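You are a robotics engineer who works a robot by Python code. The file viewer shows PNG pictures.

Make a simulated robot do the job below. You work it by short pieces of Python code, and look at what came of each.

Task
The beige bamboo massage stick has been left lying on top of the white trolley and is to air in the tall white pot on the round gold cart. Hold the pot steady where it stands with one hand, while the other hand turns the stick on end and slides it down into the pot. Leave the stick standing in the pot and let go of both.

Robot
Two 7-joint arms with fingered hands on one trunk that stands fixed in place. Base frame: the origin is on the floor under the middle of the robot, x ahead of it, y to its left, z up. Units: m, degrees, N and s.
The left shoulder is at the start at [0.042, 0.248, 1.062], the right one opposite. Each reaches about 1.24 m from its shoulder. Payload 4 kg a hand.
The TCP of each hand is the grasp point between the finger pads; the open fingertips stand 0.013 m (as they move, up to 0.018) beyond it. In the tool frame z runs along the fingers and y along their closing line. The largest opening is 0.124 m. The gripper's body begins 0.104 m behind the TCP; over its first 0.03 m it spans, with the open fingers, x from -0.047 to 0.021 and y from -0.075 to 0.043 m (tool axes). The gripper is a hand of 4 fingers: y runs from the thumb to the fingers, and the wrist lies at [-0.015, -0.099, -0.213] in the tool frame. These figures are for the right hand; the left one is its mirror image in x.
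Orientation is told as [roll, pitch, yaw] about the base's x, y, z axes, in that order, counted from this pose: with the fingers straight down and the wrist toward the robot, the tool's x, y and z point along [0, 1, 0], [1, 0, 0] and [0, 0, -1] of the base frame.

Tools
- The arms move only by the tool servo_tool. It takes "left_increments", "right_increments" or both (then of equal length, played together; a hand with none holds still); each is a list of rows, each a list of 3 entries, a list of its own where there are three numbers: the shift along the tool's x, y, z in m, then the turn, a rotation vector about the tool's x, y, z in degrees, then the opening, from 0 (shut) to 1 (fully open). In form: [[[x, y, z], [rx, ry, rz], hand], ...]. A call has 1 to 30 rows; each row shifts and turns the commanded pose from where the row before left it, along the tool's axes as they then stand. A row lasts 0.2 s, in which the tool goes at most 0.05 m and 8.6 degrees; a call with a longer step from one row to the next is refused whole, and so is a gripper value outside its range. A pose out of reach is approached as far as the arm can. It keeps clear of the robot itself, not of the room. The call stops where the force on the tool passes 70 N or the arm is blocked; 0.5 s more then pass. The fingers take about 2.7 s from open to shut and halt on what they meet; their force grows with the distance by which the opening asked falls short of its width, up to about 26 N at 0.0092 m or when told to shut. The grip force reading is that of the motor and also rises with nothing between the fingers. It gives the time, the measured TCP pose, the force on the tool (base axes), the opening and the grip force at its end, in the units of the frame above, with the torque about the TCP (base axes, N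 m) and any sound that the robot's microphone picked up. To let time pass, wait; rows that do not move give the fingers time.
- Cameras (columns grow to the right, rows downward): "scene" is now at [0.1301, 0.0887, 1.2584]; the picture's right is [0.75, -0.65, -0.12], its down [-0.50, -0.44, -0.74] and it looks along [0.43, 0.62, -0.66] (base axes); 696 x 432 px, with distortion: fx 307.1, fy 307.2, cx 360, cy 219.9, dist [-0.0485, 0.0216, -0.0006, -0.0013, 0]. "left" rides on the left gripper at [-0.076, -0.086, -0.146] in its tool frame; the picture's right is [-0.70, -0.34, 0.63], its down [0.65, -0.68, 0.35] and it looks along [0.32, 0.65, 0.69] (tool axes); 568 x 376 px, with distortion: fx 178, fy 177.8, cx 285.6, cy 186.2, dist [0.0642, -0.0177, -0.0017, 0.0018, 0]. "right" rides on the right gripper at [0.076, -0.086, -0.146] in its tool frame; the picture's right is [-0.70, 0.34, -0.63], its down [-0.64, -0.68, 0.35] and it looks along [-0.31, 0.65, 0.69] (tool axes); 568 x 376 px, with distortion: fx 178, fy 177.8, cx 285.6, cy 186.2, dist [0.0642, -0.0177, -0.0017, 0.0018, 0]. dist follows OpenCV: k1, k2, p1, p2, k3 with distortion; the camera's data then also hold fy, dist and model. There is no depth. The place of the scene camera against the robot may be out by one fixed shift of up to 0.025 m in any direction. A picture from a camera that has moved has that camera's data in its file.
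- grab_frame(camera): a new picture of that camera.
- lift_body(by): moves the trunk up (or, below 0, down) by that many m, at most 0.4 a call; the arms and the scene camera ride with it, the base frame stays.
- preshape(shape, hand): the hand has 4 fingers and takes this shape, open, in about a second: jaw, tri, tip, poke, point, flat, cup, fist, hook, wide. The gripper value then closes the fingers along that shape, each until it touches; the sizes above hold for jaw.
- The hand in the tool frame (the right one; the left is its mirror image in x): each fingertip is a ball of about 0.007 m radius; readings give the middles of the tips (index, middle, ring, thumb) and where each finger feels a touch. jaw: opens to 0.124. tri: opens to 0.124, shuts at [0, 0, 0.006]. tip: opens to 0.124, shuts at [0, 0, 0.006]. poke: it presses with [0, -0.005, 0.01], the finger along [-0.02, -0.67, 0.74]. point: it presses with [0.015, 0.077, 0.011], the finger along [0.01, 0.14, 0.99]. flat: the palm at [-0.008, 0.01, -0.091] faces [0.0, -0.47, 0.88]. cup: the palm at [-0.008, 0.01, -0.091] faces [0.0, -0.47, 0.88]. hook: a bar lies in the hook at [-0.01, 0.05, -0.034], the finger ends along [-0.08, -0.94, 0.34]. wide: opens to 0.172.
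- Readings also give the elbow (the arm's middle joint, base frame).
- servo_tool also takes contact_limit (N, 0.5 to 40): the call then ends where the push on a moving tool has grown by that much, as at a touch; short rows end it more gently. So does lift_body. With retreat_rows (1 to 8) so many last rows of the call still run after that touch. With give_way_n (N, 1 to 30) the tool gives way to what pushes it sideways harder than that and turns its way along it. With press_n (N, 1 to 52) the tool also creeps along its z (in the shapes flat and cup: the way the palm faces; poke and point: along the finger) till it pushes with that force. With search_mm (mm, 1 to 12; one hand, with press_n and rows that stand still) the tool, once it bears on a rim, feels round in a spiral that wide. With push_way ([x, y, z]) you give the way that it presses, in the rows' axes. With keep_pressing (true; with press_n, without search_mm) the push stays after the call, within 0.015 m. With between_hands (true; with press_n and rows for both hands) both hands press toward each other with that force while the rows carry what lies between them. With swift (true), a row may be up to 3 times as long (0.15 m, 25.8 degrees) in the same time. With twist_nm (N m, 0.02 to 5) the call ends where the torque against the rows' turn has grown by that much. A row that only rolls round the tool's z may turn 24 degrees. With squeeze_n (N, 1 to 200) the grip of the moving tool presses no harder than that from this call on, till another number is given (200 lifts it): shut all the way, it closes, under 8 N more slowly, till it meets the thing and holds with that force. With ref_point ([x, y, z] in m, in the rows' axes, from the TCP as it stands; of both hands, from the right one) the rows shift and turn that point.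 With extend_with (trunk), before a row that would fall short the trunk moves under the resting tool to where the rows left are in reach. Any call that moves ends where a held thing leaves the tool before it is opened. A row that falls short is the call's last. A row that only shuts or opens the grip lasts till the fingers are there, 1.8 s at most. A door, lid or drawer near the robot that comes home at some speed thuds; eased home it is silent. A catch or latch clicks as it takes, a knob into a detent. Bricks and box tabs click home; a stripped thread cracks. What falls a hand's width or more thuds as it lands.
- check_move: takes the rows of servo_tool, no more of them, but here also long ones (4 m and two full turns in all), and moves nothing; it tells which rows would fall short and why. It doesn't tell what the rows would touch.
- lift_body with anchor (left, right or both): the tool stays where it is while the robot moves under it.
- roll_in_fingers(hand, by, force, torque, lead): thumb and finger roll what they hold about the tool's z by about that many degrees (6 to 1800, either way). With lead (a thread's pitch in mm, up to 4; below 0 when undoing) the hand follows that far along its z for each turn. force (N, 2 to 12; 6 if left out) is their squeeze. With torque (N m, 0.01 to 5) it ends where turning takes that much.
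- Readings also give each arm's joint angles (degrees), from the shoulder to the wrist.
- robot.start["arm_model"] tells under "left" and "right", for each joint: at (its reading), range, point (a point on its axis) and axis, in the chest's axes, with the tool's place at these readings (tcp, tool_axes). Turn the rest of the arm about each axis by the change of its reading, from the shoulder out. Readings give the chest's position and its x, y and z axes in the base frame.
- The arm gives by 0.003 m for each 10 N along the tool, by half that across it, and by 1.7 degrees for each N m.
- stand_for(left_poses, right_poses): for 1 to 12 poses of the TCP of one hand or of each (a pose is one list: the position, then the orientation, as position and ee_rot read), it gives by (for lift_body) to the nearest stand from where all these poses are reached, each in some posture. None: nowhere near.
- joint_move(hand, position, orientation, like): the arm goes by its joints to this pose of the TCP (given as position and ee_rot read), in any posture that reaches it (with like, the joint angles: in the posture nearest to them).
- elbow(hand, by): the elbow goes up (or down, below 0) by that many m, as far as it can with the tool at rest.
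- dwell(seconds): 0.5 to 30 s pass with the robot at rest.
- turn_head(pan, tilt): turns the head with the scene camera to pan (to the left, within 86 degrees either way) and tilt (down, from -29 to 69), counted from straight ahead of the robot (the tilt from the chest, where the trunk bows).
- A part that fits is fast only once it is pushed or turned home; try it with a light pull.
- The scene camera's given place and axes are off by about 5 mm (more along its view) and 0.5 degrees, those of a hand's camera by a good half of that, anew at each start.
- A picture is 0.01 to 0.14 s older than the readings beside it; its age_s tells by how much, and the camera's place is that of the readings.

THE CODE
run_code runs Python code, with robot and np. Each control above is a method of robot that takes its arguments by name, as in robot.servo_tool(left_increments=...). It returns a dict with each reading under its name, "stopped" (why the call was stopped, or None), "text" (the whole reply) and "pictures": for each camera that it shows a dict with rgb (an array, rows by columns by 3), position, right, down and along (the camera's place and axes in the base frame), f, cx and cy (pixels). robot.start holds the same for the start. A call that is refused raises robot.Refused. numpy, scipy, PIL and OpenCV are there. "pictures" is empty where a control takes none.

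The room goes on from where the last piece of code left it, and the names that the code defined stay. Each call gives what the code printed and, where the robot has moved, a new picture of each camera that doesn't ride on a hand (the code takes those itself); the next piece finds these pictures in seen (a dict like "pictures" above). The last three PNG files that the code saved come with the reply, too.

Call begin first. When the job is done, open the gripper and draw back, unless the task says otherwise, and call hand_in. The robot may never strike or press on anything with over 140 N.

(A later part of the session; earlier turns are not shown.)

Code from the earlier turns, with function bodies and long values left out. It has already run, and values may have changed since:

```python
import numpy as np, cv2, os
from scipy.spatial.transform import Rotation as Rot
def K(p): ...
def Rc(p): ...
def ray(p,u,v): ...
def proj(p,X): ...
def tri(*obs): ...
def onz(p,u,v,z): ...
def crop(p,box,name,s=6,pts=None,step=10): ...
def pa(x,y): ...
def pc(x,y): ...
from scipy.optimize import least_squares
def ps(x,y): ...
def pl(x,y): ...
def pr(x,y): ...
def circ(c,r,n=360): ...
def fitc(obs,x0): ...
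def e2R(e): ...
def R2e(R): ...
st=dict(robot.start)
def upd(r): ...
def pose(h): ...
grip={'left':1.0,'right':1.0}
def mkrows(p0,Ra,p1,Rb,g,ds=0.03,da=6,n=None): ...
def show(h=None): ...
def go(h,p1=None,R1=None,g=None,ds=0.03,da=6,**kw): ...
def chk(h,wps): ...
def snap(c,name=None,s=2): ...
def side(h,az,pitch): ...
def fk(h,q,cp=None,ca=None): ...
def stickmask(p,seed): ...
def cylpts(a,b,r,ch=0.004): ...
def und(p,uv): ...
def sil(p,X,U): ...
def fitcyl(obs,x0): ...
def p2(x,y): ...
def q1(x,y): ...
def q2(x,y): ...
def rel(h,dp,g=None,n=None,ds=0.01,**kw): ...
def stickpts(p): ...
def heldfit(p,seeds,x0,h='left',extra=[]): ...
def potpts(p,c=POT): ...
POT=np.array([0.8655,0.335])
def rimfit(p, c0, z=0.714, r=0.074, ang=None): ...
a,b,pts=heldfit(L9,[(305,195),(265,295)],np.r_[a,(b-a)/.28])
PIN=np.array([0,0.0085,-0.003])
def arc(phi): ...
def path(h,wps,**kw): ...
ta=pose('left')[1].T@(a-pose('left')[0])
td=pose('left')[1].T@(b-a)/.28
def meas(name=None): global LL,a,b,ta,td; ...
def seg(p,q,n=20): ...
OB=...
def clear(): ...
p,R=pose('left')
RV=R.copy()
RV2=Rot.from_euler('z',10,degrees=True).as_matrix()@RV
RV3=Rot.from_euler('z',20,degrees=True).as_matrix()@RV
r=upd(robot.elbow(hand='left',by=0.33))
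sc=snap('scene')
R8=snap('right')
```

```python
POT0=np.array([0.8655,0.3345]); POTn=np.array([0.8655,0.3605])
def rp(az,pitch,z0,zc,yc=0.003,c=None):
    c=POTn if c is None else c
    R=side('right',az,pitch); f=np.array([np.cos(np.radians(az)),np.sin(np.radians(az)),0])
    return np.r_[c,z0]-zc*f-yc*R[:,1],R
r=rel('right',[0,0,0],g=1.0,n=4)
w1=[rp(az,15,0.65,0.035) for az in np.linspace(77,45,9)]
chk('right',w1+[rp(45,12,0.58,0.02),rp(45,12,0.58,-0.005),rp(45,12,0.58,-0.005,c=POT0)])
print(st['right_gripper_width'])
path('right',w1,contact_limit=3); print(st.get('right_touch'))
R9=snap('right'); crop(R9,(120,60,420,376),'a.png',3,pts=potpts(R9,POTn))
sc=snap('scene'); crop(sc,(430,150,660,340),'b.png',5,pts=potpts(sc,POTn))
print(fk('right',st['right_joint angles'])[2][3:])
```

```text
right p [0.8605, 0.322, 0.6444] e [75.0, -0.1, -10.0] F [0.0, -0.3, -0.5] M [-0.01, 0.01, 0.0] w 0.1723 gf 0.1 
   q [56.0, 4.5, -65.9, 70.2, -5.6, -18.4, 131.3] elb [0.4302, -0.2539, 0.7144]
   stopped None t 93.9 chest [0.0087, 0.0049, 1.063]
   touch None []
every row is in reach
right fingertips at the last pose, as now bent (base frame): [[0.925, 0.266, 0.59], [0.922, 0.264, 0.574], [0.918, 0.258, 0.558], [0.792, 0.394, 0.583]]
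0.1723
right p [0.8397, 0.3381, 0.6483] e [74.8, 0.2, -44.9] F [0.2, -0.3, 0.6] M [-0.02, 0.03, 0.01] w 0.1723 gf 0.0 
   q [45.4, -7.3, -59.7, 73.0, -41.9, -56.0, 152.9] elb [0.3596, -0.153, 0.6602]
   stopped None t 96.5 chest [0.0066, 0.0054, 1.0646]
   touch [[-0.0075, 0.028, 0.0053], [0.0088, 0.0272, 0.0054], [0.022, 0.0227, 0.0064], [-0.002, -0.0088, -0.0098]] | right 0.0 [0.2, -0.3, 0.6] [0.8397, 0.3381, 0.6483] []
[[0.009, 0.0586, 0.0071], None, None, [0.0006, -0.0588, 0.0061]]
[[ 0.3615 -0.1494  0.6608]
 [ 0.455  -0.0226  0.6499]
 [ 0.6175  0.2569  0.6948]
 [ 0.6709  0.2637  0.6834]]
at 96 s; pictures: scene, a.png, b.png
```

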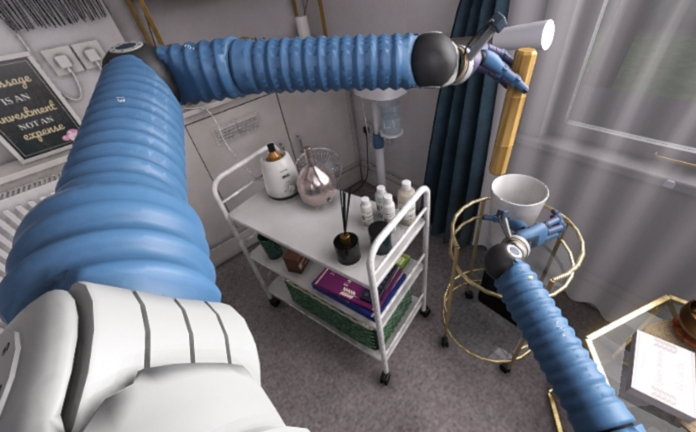

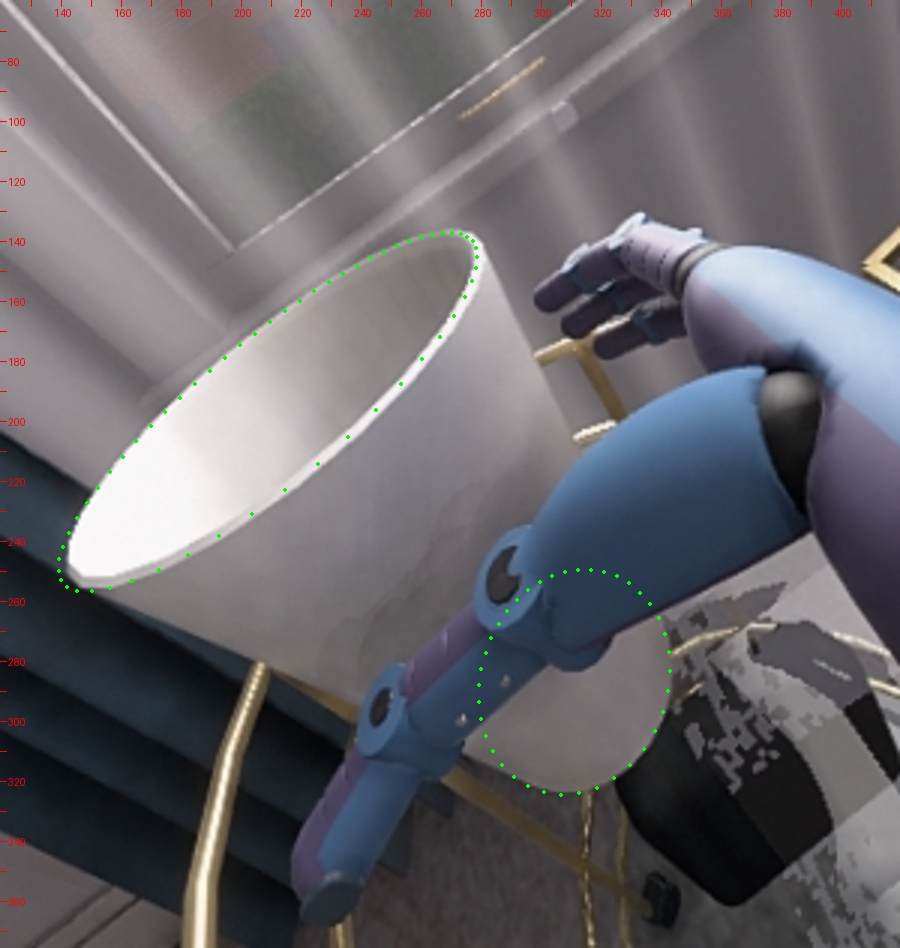

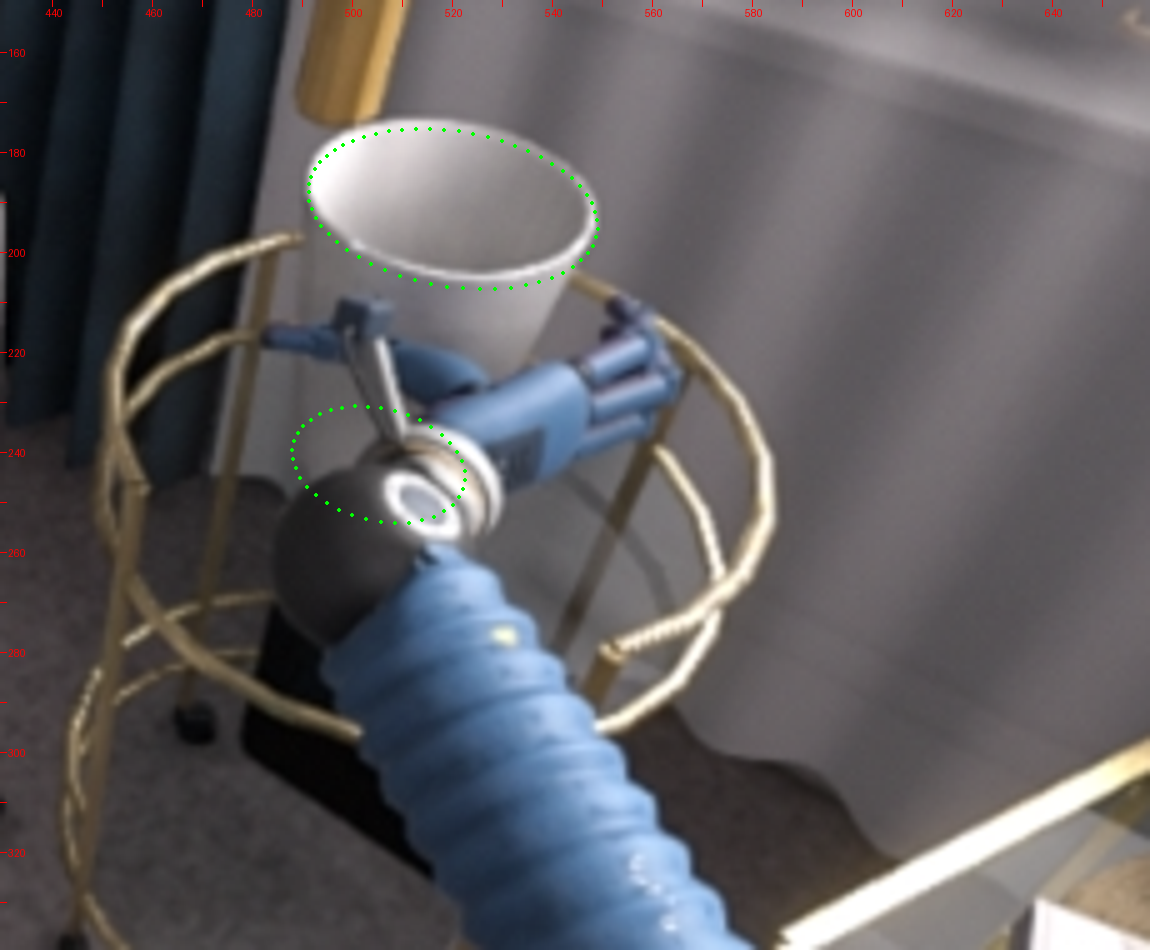

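```python
def upd(r):
    for k in ('left_touch','right_touch'): st[k]=None
    for k,v in r.items():
        if k!='pictures': st[k]=v
    return r
go('right',*rp(45,12,0.578,0.025),ds=0.01,contact_limit=3); print(st['right_touch'])
go('right',*rp(45,12,0.578,0.008),ds=0.005,contact_limit=2); print(st['right_touch'])
for zc in [0.004,0.0,-0.003]:
    if st['right_touch']: break
    go('right',*rp(45,12,0.578,zc),ds=0.002); print(zc,st['right_touch'])
R9=snap('right'); crop(R9,(60,20,420,376),'a.png',3,pts=potpts(R9,POTn))
sc=snap('scene'); crop(sc,(430,150,660,340),'b.png',5,pts=potpts(sc,POTn)); print(rimfit(sc,POTn))
print(fk('right',st['right_joint angles'])[2][3:])
```

```text
right p [0.845, 0.345, 0.5799] e [78.2, 0.1, -45.1] F [-0.6, -0.5, -0.2] M [0.01, 0.03, -0.02] w 0.1723 gf 0.0 
   q [49.2, -7.0, -70.0, 62.6, -46.4, -54.8, 171.8] elb [0.3844, -0.1495, 0.68]
   stopped None t 99.8 chest [0.0069, 0.0057, 1.0641]
None
right p [0.8576, 0.3569, 0.577] e [78.2, 0.1, -45.1] F [0.0, 0.3, 0.0] M [-0.03, -0.03, 0.01] w 0.1723 gf 0.1 
   q [49.0, -9.7, -67.4, 58.2, -48.9, -52.3, 172.3] elb [0.3788, -0.1298, 0.6858]
   stopped None t 101.1 chest [0.0068, 0.0059, 1.0644]
None
right p [0.8619, 0.3598, 0.5792] e [77.8, -0.2, -45.1] F [-0.3, 0.6, -0.5] M [-0.01, 0.0, -0.03] w 0.1723 gf 0.0 
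   q [49.4, -10.2, -67.3, 57.4, -48.7, -52.1, 171.8] elb [0.38, -0.1206, 0.6884]
   stopped None t 102.2 chest [0.0067, 0.0058, 1.0645]
0.004 None
right p [0.8624, 0.3615, 0.5769] e [77.9, -0.2, -45.0] F [-0.6, -0.7, 0.5] M [-0.01, 0.01, 0.0] w 0.1723 gf 0.0 
   q [48.9, -10.7, -66.3, 56.7, -49.8, -51.4, 171.6] elb [0.3779, -0.1178, 0.6863]
   stopped None t 103.1 chest [0.0067, 0.0059, 1.0645]
0.0 None
right p [0.867, 0.3657, 0.5782] e [78.3, 0.3, -45.1] F [-0.3, 0.6, 0.5] M [0.0, -0.03, 0.01] w 0.1723 gf 0.1 
   q [49.2, -11.3, -66.0, 55.7, -50.0, -51.0, 172.4] elb [0.3762, -0.1122, 0.6904]
   stopped None t 104.2 chest [0.0067, 0.0058, 1.0644]
-0.003 None
[0.8731 0.3646 0.0755]
[[ 0.3792 -0.1118  0.6867]
 [ 0.474   0.0062  0.6416]
 [ 0.6431  0.2837  0.6115]
 [ 0.6969  0.2907  0.6025]]
at 104 s; pictures: scene, a.png, b.png
```

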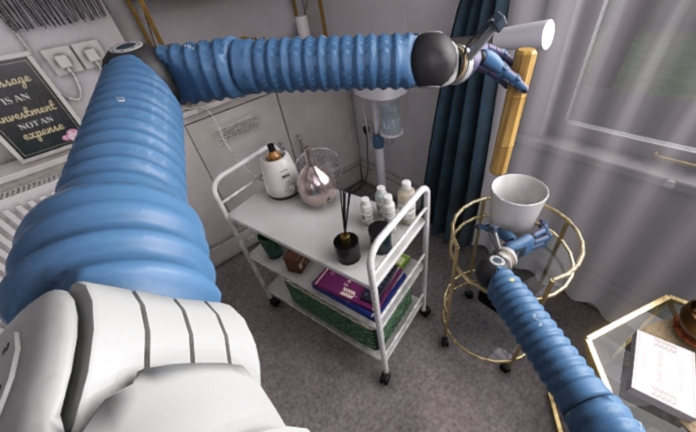

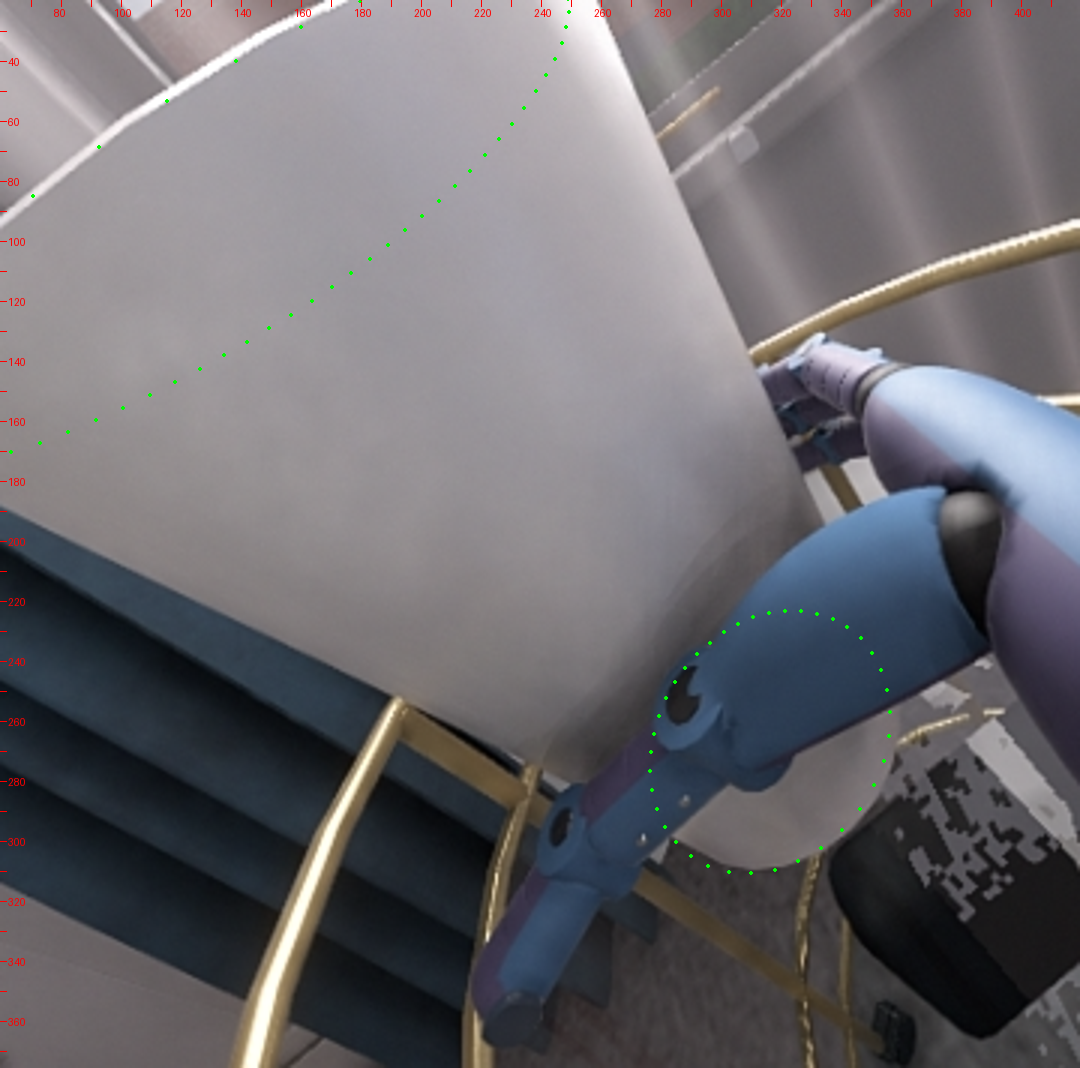

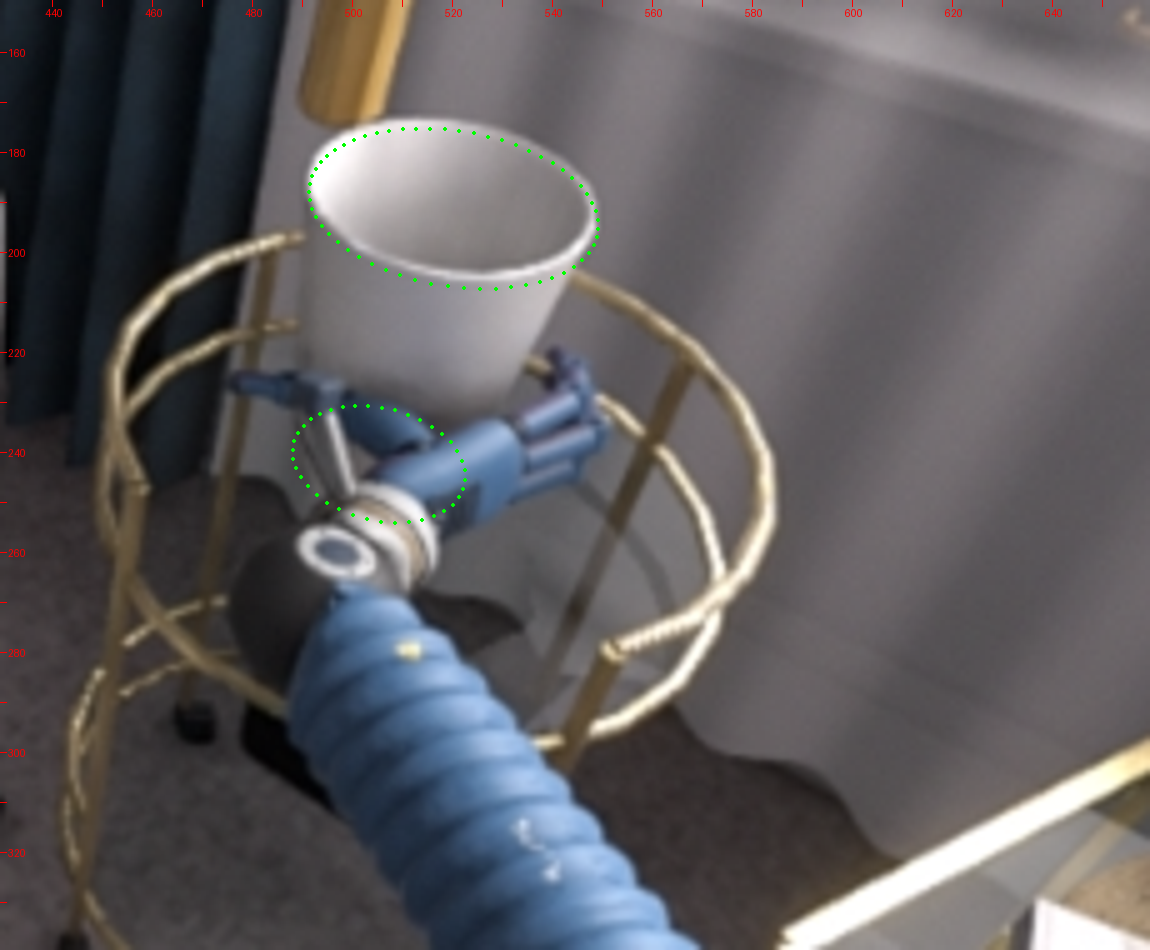

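```python
for g in [0.80,0.75,0.72,0.69,0.66,0.63]:
    grip['right']=g
    r=upd(robot.servo_tool(right_increments=[[[0,0,0],[0,0,0],g]]*3,squeeze_n=7))
    print(g,r['right_gripper_width'],r['right_grip_force'],r.get('right_mean force'),r.get('right_touch'))
    t=r.get('right_touch')
    if t and t[3] is not None and any(x is not None for x in t[:3]) and r['right_grip_force']>5: break
print(r['right_fingertips'])
sc=snap('scene'); crop(sc,(430,150,660,340),'b.png',5,pts=potpts(sc,POTn)); print(rimfit(sc,POTn))
```

```text
0.8 0.1377 0.1 [-0.01, 0.0, 0.14] None
0.75 0.1262 3.2 [0.35, -0.75, 0.12] [[0.0081, 0.0624, -0.0068], [-0.0095, 0.0602, 0.0039], [-0.0251, 0.059, -0.0012], [0.0016, -0.0543, -0.0288]]
0.72 0.1248 3.0 [0.01, -0.93, 0.03] [[0.0092, 0.0623, -0.006], [-0.0094, 0.0593, 0.0037], [-0.0246, 0.0591, -0.0013], [0.0033, -0.0551, -0.0282]]
0.69 0.1256 7.2 [-0.1, -0.28, 0.07] [[0.0091, 0.0614, -0.004], [-0.0099, 0.0585, 0.004], [-0.0247, 0.0594, -0.0015], [0.0024, -0.0541, -0.0292]]
[[0.0083, 0.0649, 0.0047], [-0.009, 0.0639, 0.0057], [-0.0246, 0.0637, 0.0001], [0.0009, -0.0668, 0.0008]]
[0.872  0.3686 0.0756]
at 110 s; pictures: scene, b.png
```

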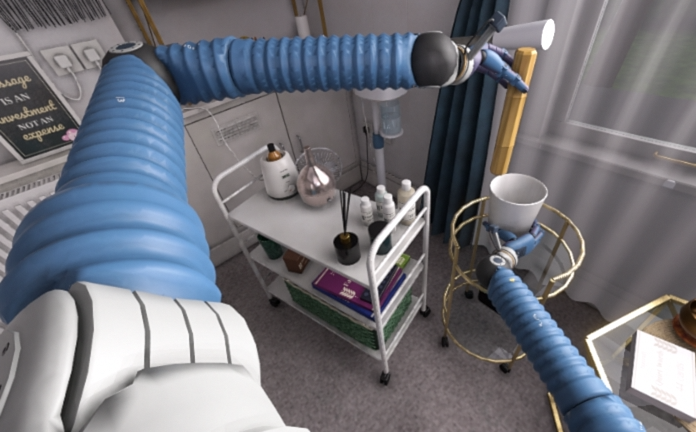

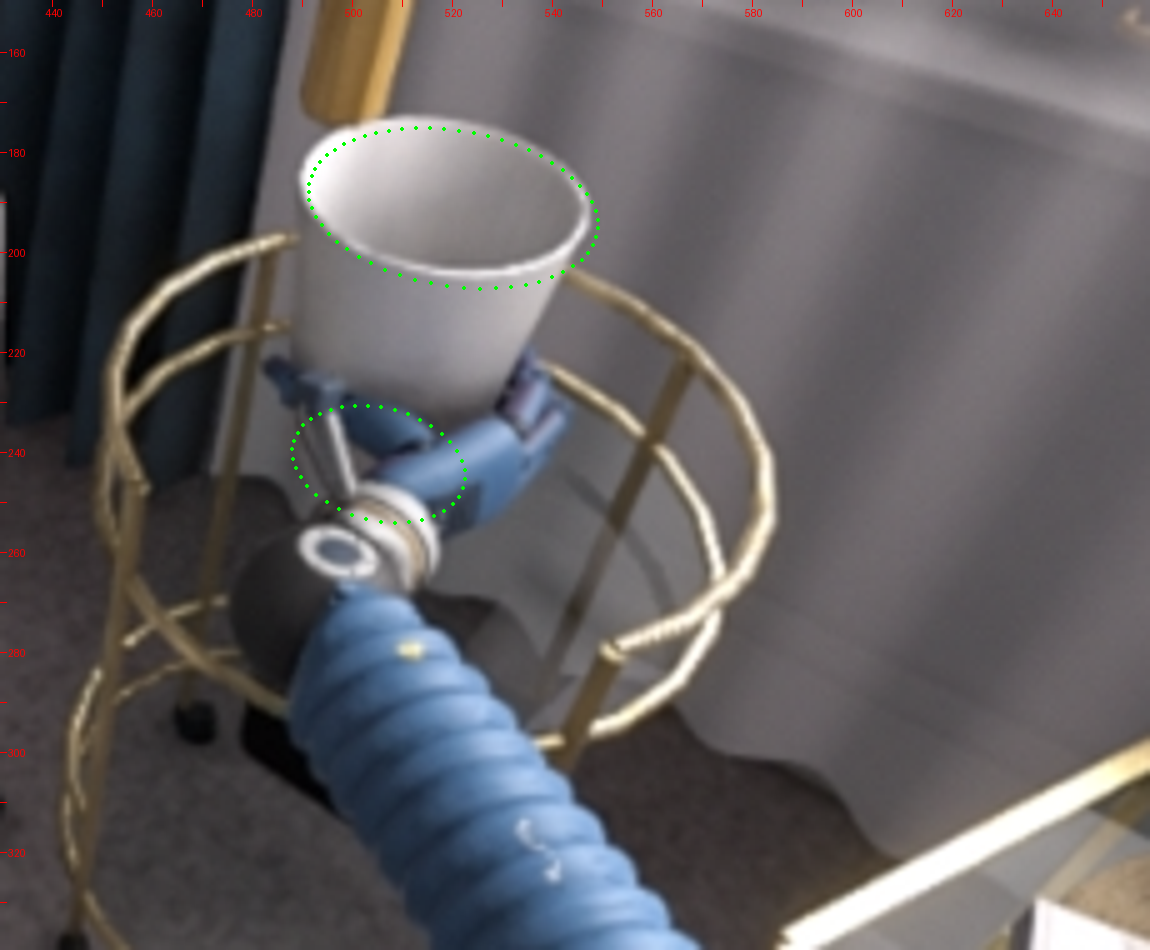

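```python
ref=np.array([0.8726,0.3374])
cur=rimfit(snap('scene'),POTn)[:2]
rel('right',np.r_[ref-cur,0],n=20)
r=upd(robot.dwell(seconds=1)); print(r['right_gripper_width'],r['right_grip_force'],r.get('right_mean force'),r['right_moment'],r.get('right_touch'))
sc=snap('scene'); crop(sc,(430,150,660,340),'b.png',5,pts=potpts(sc,POT0)); print(rimfit(sc,POT0))
LL=snap('left','left.png'); print(st['left_touch'])
```

```text
right p [0.8661, 0.3359, 0.5783] e [78.2, 0.2, -45.1] F [1.3, 1.5, 0.3] M [-0.07, -0.04, 0.0] w 0.1224 gf 6.5 
   q [49.6, -7.2, -68.0, 60.5, -47.1, -52.3, 171.9] elb [0.3887, -0.148, 0.6847]
   stopped None t 114.7 chest [0.0077, 0.0061, 1.0658]
   touch [[0.0096, 0.0603, -0.0037], [-0.0096, 0.0595, 0.0038], [-0.0244, 0.0591, -0.0002], [0.0026, -0.0552, -0.0278]] []
0.1223 7.0 [0.29, 1.17, 0.03] [-0.03, -0.03, 0.06] [[0.009, 0.061, -0.0024], [-0.009, 0.0589, 0.0039], [-0.0252, 0.0595, -0.0001], [0.0027, -0.055, -0.0275]]
[0.872  0.3389 0.0757]
[[-0.0082, 0.0282, 0.0044], [0.0086, 0.0272, 0.0034], [0.0217, 0.0201, 0.0055], [-0.0013, -0.0095, -0.0102]]
at 116 s; pictures: scene, b.png, left.png
```

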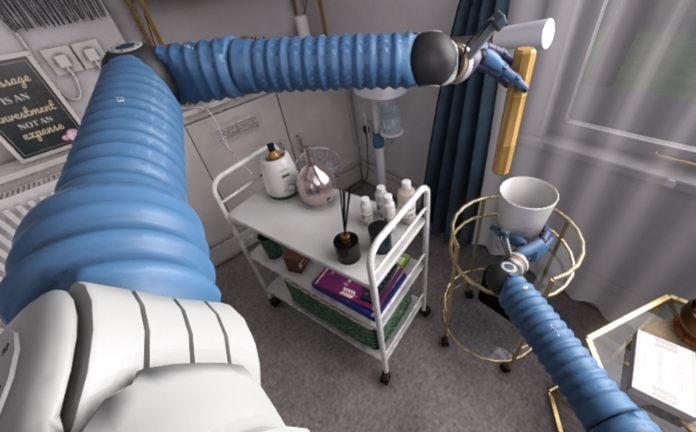

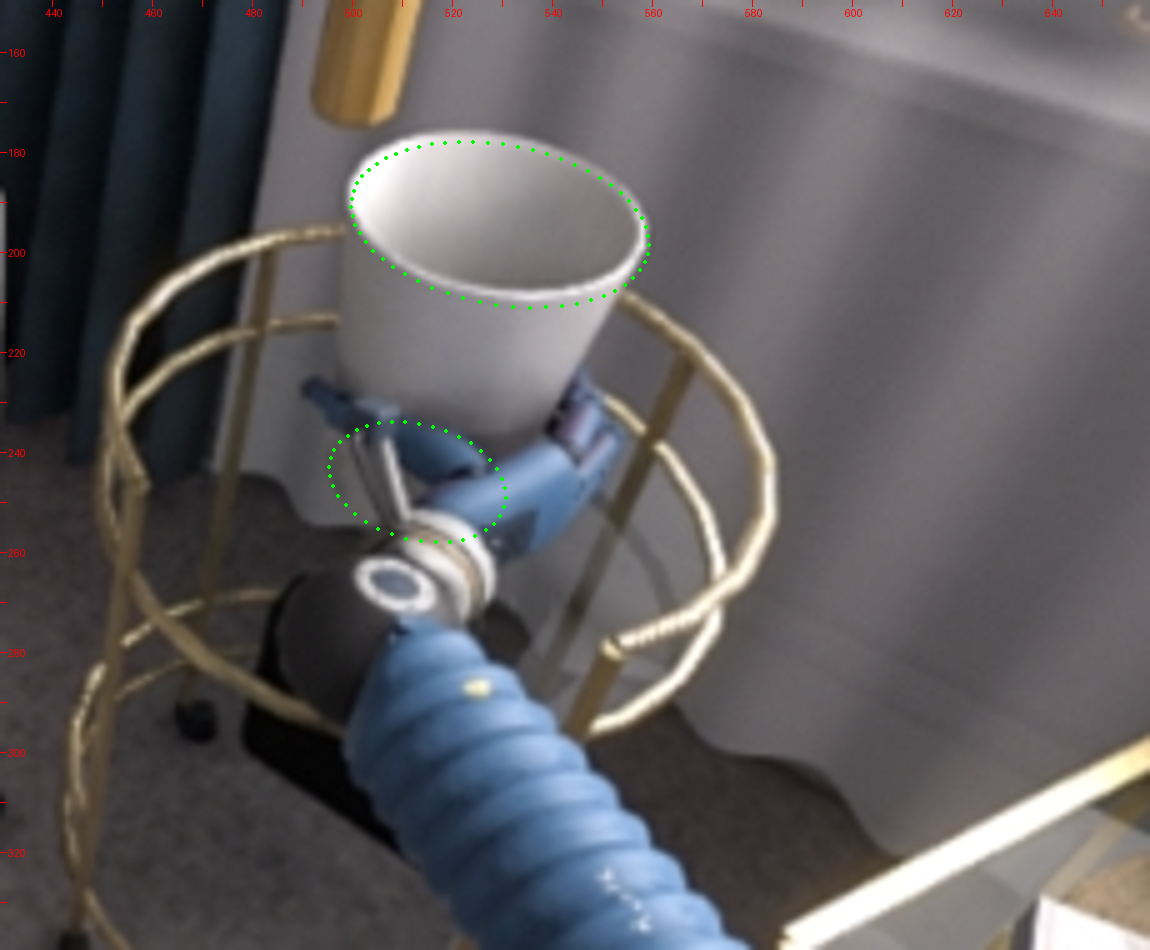

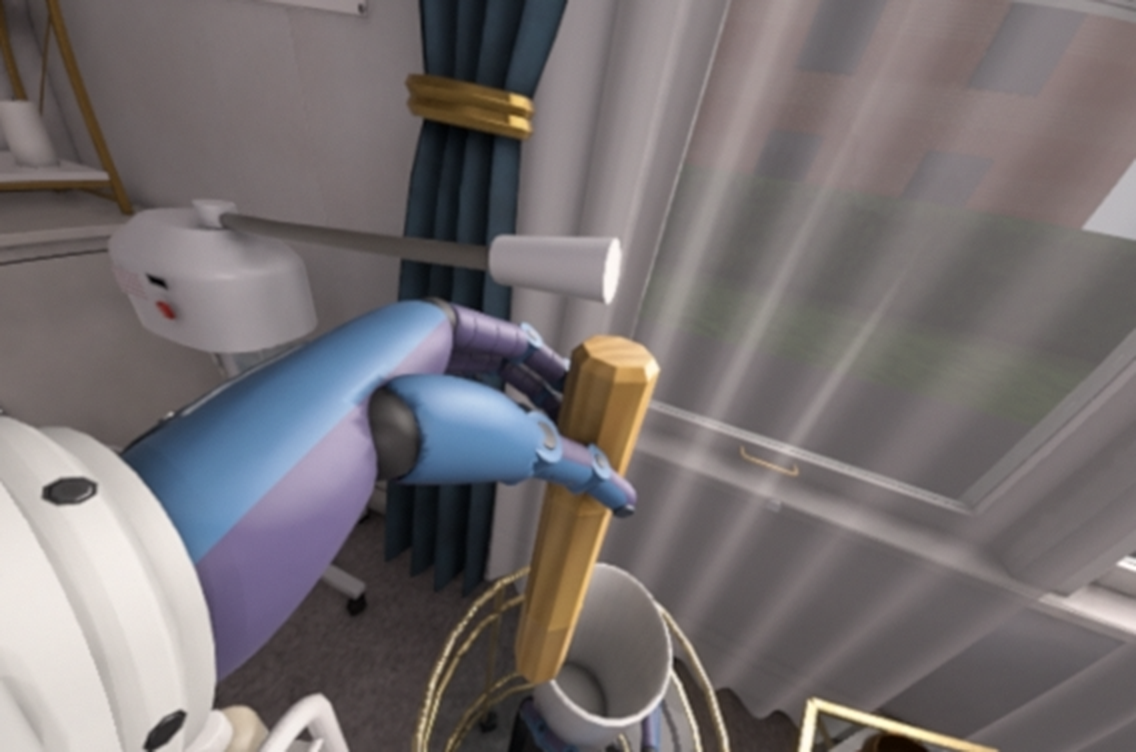

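```python
def mask2(p,seed,th):
    im=cv2.resize(p['rgb'].astype(float),None,fx=4,fy=4,interpolation=cv2.INTER_CUBIC)
    c=(im[...,0]-im[...,2])/(im[...,0]+im[...,2]+20); c2=(im[...,1]-im[...,2])/(im[...,1]+im[...,2]+20)
    m=((c>th)&(c2>0.02)).astype(np.uint8); m=cv2.morphologyEx(m,cv2.MORPH_OPEN,np.ones((5,5),np.uint8))
    n,lab=cv2.connectedComponents(m); l=lab[int((seed[1]+.5)*4),int((seed[0]+.5)*4)]
    if l==0: return np.zeros((0,2))
    cs,_=cv2.findContours((lab==l).astype(np.uint8),cv2.RETR_EXTERNAL,cv2.CHAIN_APPROX_NONE)
    c=max(cs,key=len)[:,0]
    hand=cv2.dilate(((im[...,2]-im[...,1]>14)&(im[...,2]-im[...,0]>8)).astype(np.uint8),np.ones((21,21),np.uint8))
    c=c[hand[c[:,1],c[:,0]]==0]
    return (c[::5]+.5)/4-.5
def meas2(save=True):
    global ta,td,a,b,LL,SS
    p,R=pose('left'); LL=snap('left'); SS=snap('scene')
    a0=p+R@ta; d0=R@td
    pl_=np.vstack([mask2(LL,proj(LL,a0+d0*s)[0],0.13) for s in (0.02,0.14)])
    ps_=mask2(SS,proj(SS,a0+d0*0.12)[0],0.15)
    UL,US=und(LL,pl_),und(SS,ps_)
    pin=p+R@PIN
    def ab(x):
        dd=np.array([x[3],x[4],-1.]);dd/=np.linalg.norm(dd); return x[:3],x[:3]+0.28*dd,dd
    def f(x):
        a,b,dd=ab(x); X=cylpts(a,b,0.0198,0.005)
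        return np.r_[sil(LL,X,UL),sil(SS,X+x[5:8],US),x[5:8]*400,np.cross(pin-a,dd)*1500]
    s=least_squares(f,np.r_[a0,d0[:2]/-d0[2],0,0,0],loss='soft_l1',f_scale=0.5,x_scale=0.01)
    a,b,dd=ab(s.x); ta=R.T@(a-p); td=R.T@dd
    print('top',a,'bottom',b,'dir',dd,'tilt',round(np.degrees(np.arccos(-dd[2])),1),'scene off',s.x[5:],'tool',ta,td,'med',np.median(np.abs(s.fun)))
    if save:
        crop(LL,(200,140,380,376),'a.png',4,pts=np.vstack([pl_,proj(LL,[a,b])]))
        crop(SS,(440,20,620,280),'b.png',4,pts=np.vstack([ps_,proj(SS,np.array([a,b])+s.x[5:])]))
meas2()
```

```text
top [0.8016 0.3838 1.0684] bottom [0.6274 0.3868 0.8492] dir [-0.6219  0.011  -0.783 ] tilt 38.5 scene off [ 0.0005 -0.0265 -0.0004] tool [-0.0479  0.0263 -0.015 ] [ 0.8046 -0.5936  0.0166] med 4.810378989081367
at 116 s; pictures: a.png, b.png
```

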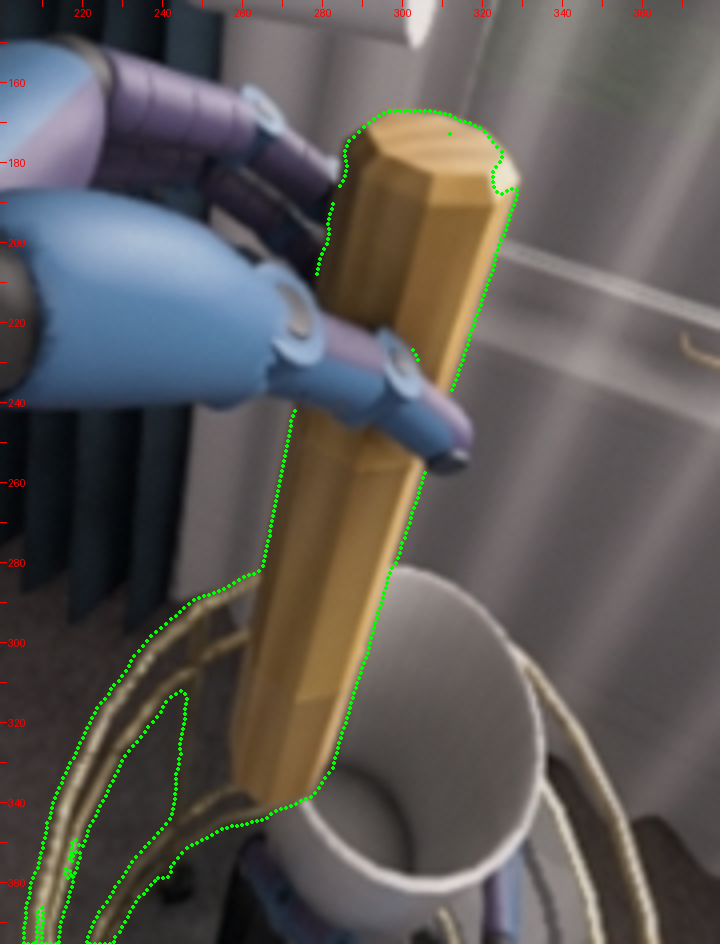

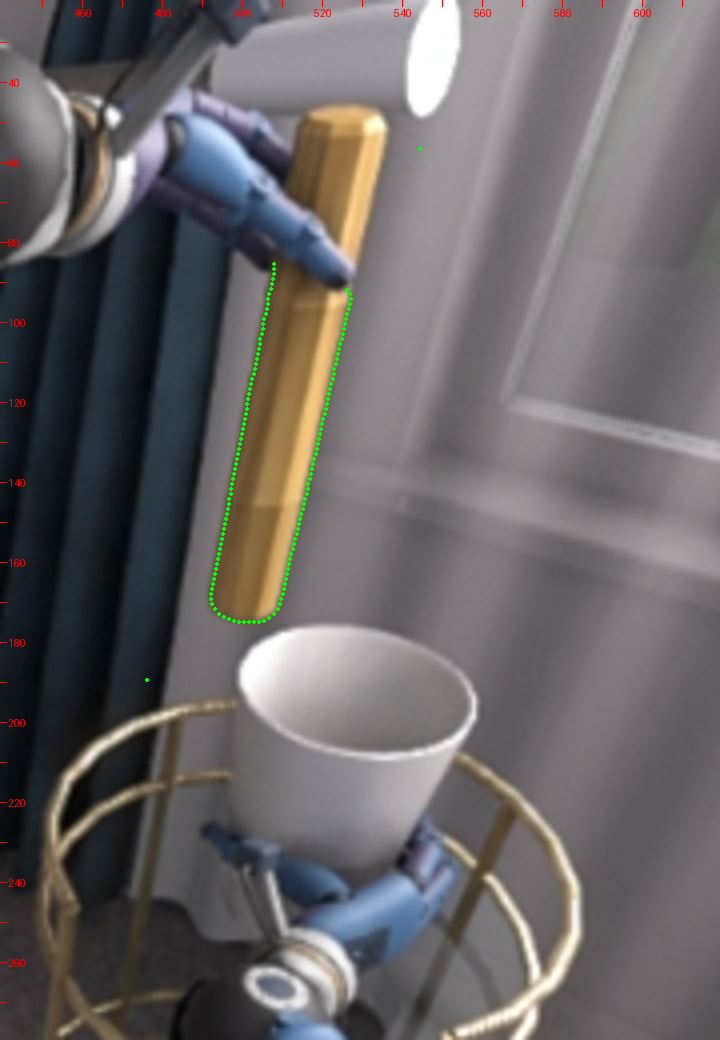

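```python
def edgepts(p,X):
    # scan across the predicted outline for the colour edge
    from scipy.spatial import ConvexHull
    from scipy.ndimage import map_coordinates
    im=p['rgb'].astype(float); c=(im[...,0]-im[...,2])/(im[...,0]+im[...,2]+20); hand=(im[...,2]-im[...,1]>14)&(im[...,2]-im[...,0]>8)
    hand=cv2.dilate(hand.astype(np.uint8),np.ones((5,5),np.uint8))
    uv=proj(p,X); H=uv[ConvexHull(uv).vertices]; out=[]; cen=H.mean(0)
    for i in range(len(H)):
        e=H[(i+1)%len(H)]-H[i]; l=np.linalg.norm(e); n=np.array([e[1],-e[0]])/l
        for t in np.arange(0.5,max(l,0.6),2.0):
            q=H[i]+e*t/l; ss=np.linspace(-6,6,49); Q=q+np.outer(ss,n)
            if Q[:,1].max()>im.shape[0]-2 or Q.min()<1: continue
            v=map_coordinates(c,[Q[:,1],Q[:,0]],order=1); g=np.gradient(v); k=np.argmin(g)
            if v[max(k-8,0)]>0.15 and v[min(k+8,48)]<0.1 and not hand[int(Q[k,1]+.5),int(Q[k,0]+.5)]: out.append(Q[k])
    return np.array(out)
soff=np.zeros(3)
def meas2(save=True,Lmax=0.28):
    global ta,td,a,b,LL,SS,soff
    p,R=pose('left'); LL=snap('left'); SS=snap('scene'); pin=p+R@PIN
    a=p+R@ta; dd=R@td; x=np.r_[a,dd[:2]/-dd[2],soff]
    def ab(x):
        dd=np.array([x[3],x[4],-1.]);dd/=np.linalg.norm(dd); return x[:3],x[:3]+0.28*dd,dd
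    for it in range(3):
        a,b,dd=ab(x); X=cylpts(a,b,0.0198,0.005)
        pl_=edgepts(LL,X); ps_=edgepts(SS,X+x[5:]); UL,US=und(LL,pl_),und(SS,ps_)
        def f(x):
            a,b,dd=ab(x); X=cylpts(a,b,0.0198,0.005)
            return np.r_[sil(LL,X,UL),sil(SS,X+x[5:8],US),x[5:8]*400,np.cross(pin-a,dd)*1500]
        s=least_squares(f,x,loss='soft_l1',f_scale=0.5,x_scale=0.01); x=s.x
    a,b,dd=ab(x); ta=R.T@(a-p); td=R.T@dd; soff=x[5:]
    print('top',a,'bottom',b,'dir',dd,'tilt',round(np.degrees(np.arccos(-dd[2])),1),'scene off',x[5:],'tool',ta,td,'med',round(np.median(np.abs(s.fun)),2))
    if save:
        crop(LL,(200,140,380,376),'a.png',4,pts=np.vstack([pl_,proj(LL,[a,b])]))
        crop(SS,(440,20,620,280),'b.png',4,pts=np.vstack([ps_,proj(SS,np.array([a,b])+x[5:])]))
td=np.array([0.82,-0.19,0.54]); td/=np.linalg.norm(td); ta=PIN-0.052*td
meas2()
```

```text
top [0.785  0.3841 1.0746] bottom [0.7801 0.3833 0.7946] dir [-0.0176 -0.0029 -0.9998] tilt 1.0 scene off [-0.0024  0.002   0.0117] tool [-0.0486  0.0157 -0.0291] [ 0.8242 -0.2055  0.5277] med 0.36
at 116 s; pictures: a.png, b.png
```

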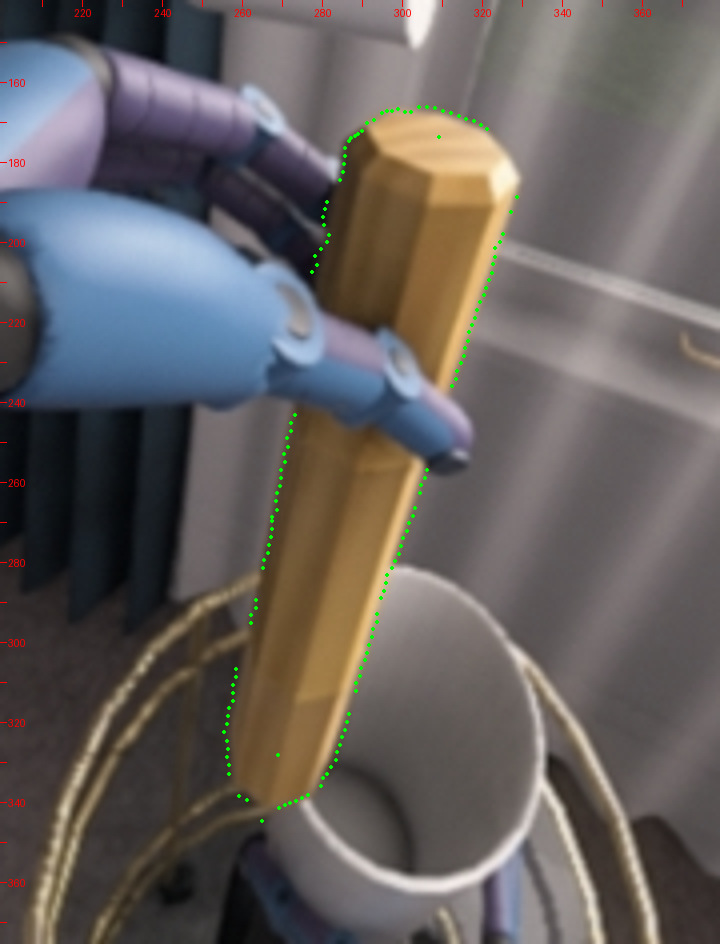

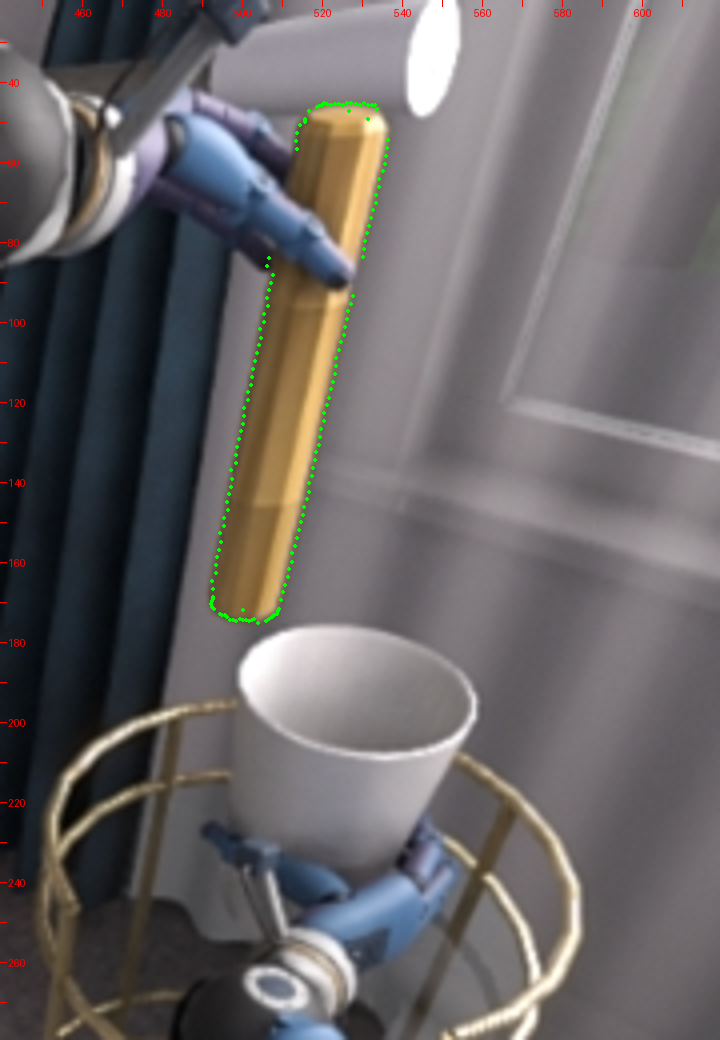

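```python
OB['rcam']=np.array([pose('right')[0]+pose('right')[1]@np.array([.076,-.086,-.146])])
PC=np.array([0.8655,0.3355])
def status():
    print('   right w',st['right_gripper_width'],'gf',st['right_grip_force'],'F',st['right_force'],'p',st['right_position'],st['right_touch']); print('   left touch',st['left_touch'])
p,R=pose('left')
tgt=p+np.r_[PC,0.755]-b
go('left',tgt,R,ds=0.008); clear(); status()
meas2()
```

```text
left p [0.8674, 0.3351, 0.9763] e [-56.8, -11.0, 42.3] F [-0.6, -0.7, -1.9] M [-0.01, -0.03, 0.04] w 0.0412 gf 25.8 
   q [-53.9, 117.7, 56.6, 111.8, 21.5, -41.4, 148.4] elb [0.293, 0.6944, 1.1638]
   stopped None t 119.0 chest [0.0081, 0.0056, 1.0663]
   elbow [0.2915 0.6967 1.1661] wrist [0.6494 0.3906 1.0662]
    upper {}
    fore {}
    hand {'steamer': 0.173}
   right w 0.1233 gf 6.9 F [-1.0, 0.2, -0.6] p [0.864, 0.3351, 0.5797] [[0.0094, 0.062, -0.0044], [-0.0086, 0.0592, 0.0038], [-0.0253, 0.0591, -0.0008], [0.0024, -0.0547, -0.0263]]
   left touch [[-0.0079, 0.0275, 0.0046], [0.0086, 0.0267, 0.0027], None, [-0.0024, -0.0092, -0.0099]]
top [0.8699 0.3347 1.0335] bottom [0.8645 0.3442 0.7537] dir [-0.0195  0.0339 -0.9992] tilt 2.2 scene off [-0.0018  0.0026  0.0131] tool [-0.0478  0.0125 -0.0289] [ 0.843  -0.1824  0.506 ] med 0.29
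at 119 s; pictures: scene, a.png, b.png
```

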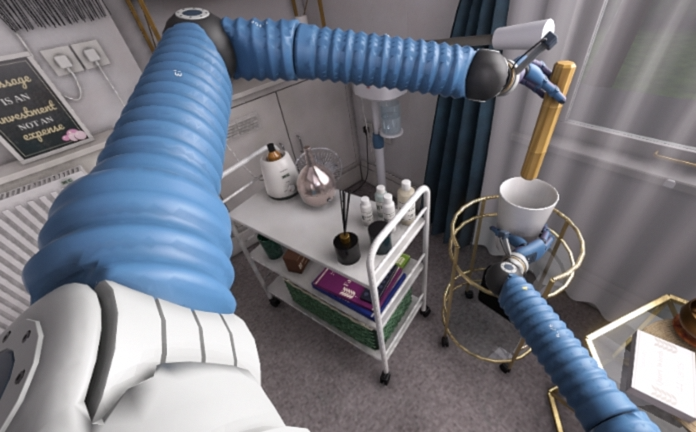

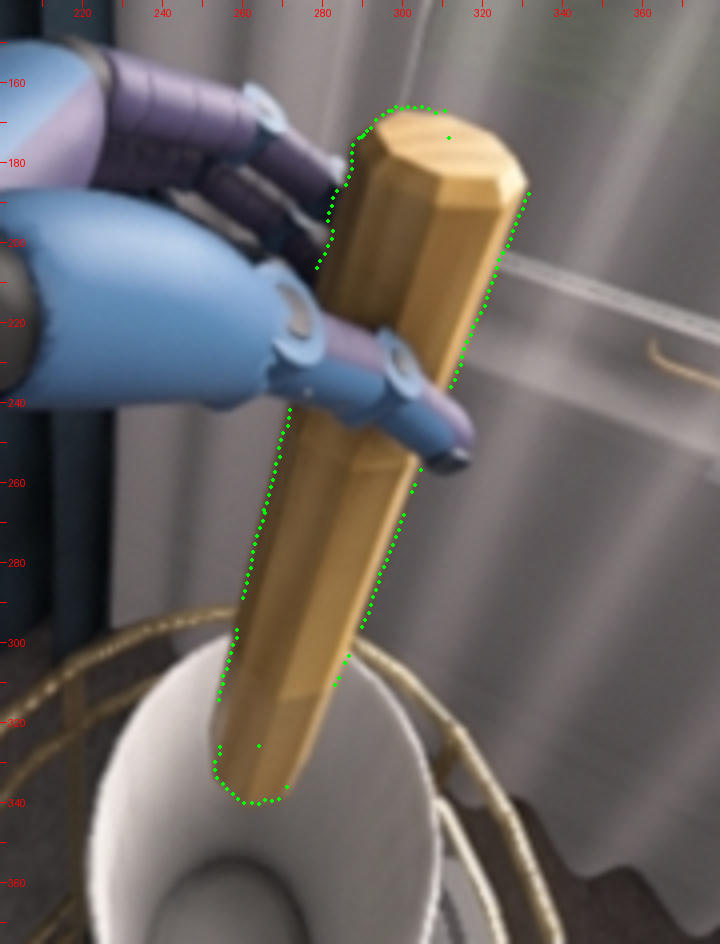

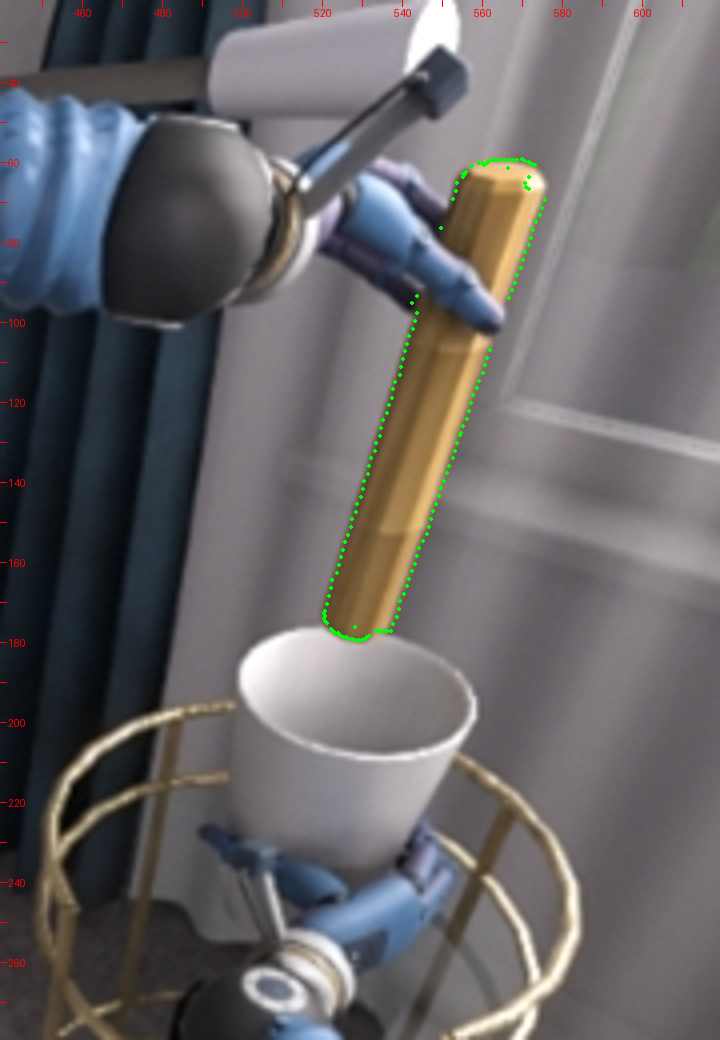

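```python
def upright(zb,frac=1.0):
    p,R=pose('left'); dd=R@td; rv=np.cross(dd,[0,0,-1.])*frac
    Rn=Rot.from_rotvec(rv).as_matrix()@R
    return np.r_[PC,zb]-Rn@(ta+0.28*td),Rn
p1,R1=upright(0.66,0.7); chk('left',[(p1,R1),(p1-[0,0,0.145],R1)])
go('left',p1,R1,ds=0.006,contact_limit=4); clear(); status()
if not st['stopped']:
    go('left',p1-[0,0,0.10],R1,ds=0.006,contact_limit=4); clear(); status()
meas2()
```

```text
left hand would fall short: row 3 (row 3: joint 1, 7 at its end (1 is at the shoulder); short by 0.072 m and 1.0 degrees; another posture of the arm reaches the last pose; with extend_with the robot looks for a place from which the rows are in reach)
left fingertips at the last pose, as now bent (base frame): [[0.892, 0.345, 0.749], [0.887, 0.353, 0.733], [0.878, 0.36, 0.722], [0.856, 0.312, 0.73]]
left p [0.8663, 0.3316, 0.8847] e [-58.5, -10.5, 42.7] F [0.7, 0.7, -1.4] M [0.0, 0.03, -0.03] w 0.0419 gf 25.6 
   q [-60.5, 118.8, 53.8, 111.2, 6.2, -41.4, 162.5] elb [0.3083, 0.6882, 1.135]
   stopped None t 123.1 chest [0.0091, 0.006, 1.0632]
   elbow [0.3109 0.6924 1.1337] wrist [0.6481 0.3907 0.9691]
    upper {}
    fore {'reeds': 0.249}
    hand {'steamer': 0.22, 'rcam': 0.233}
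   right w 0.1226 gf 6.9 F [0.4, 0.7, -5.3] p [0.8648, 0.3353, 0.5798] [[0.0087, 0.0604, -0.0018], [-0.0097, 0.058, 0.0041], [-0.0255, 0.0596, -0.0007], [0.0019, -0.055, -0.0236]]
   left touch [[-0.0082, 0.0284, 0.0033], [0.0089, 0.0266, 0.0031], None, [-0.0016, -0.0102, -0.0097]]
left p [0.8643, 0.3309, 0.8027] e [-57.2, -10.3, 42.3] F [0.1, 1.0, -1.2] M [0.02, 0.0, 0.0] w 0.0436 gf 25.7 
   q [-66.4, 121.3, 51.0, 108.8, -3.7, -42.4, 171.3] elb [0.3344, 0.6785, 1.1133]
   stopped None t 127.2 chest [0.0079, 0.0057, 1.0652]
   elbow [0.3338 0.6801 1.1124] wrist [0.6474 0.3889 0.8916]
    upper {}
    fore {'reeds': 0.207, 'handle': 0.221, 'rcam': 0.233}
    hand {'handle': 0.219, 'rcam': 0.16}
   right w 0.1231 gf 7.1 F [-0.7, 0.0, -3.5] p [0.8644, 0.3349, 0.5797] [[0.008, 0.0606, -0.0014], [-0.0102, 0.0588, 0.0051], [-0.0262, 0.0583, -0.0009], [0.0016, -0.0543, -0.0228]]
   left touch [[-0.0082, 0.0278, 0.0045], [0.0091, 0.0266, 0.0045], None, [-0.0009, -0.0097, -0.0078]]
top [0.8663 0.3318 0.8592] bottom [0.8675 0.3375 0.5793] dir [ 0.0043  0.0203 -0.9998] tilt 1.2 scene off [0.     0.003  0.0153] tool [-0.0468  0.0122 -0.0293] [ 0.836  -0.1622  0.5243] med 0.36
at 127 s; pictures: scene, a.png, b.png
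```

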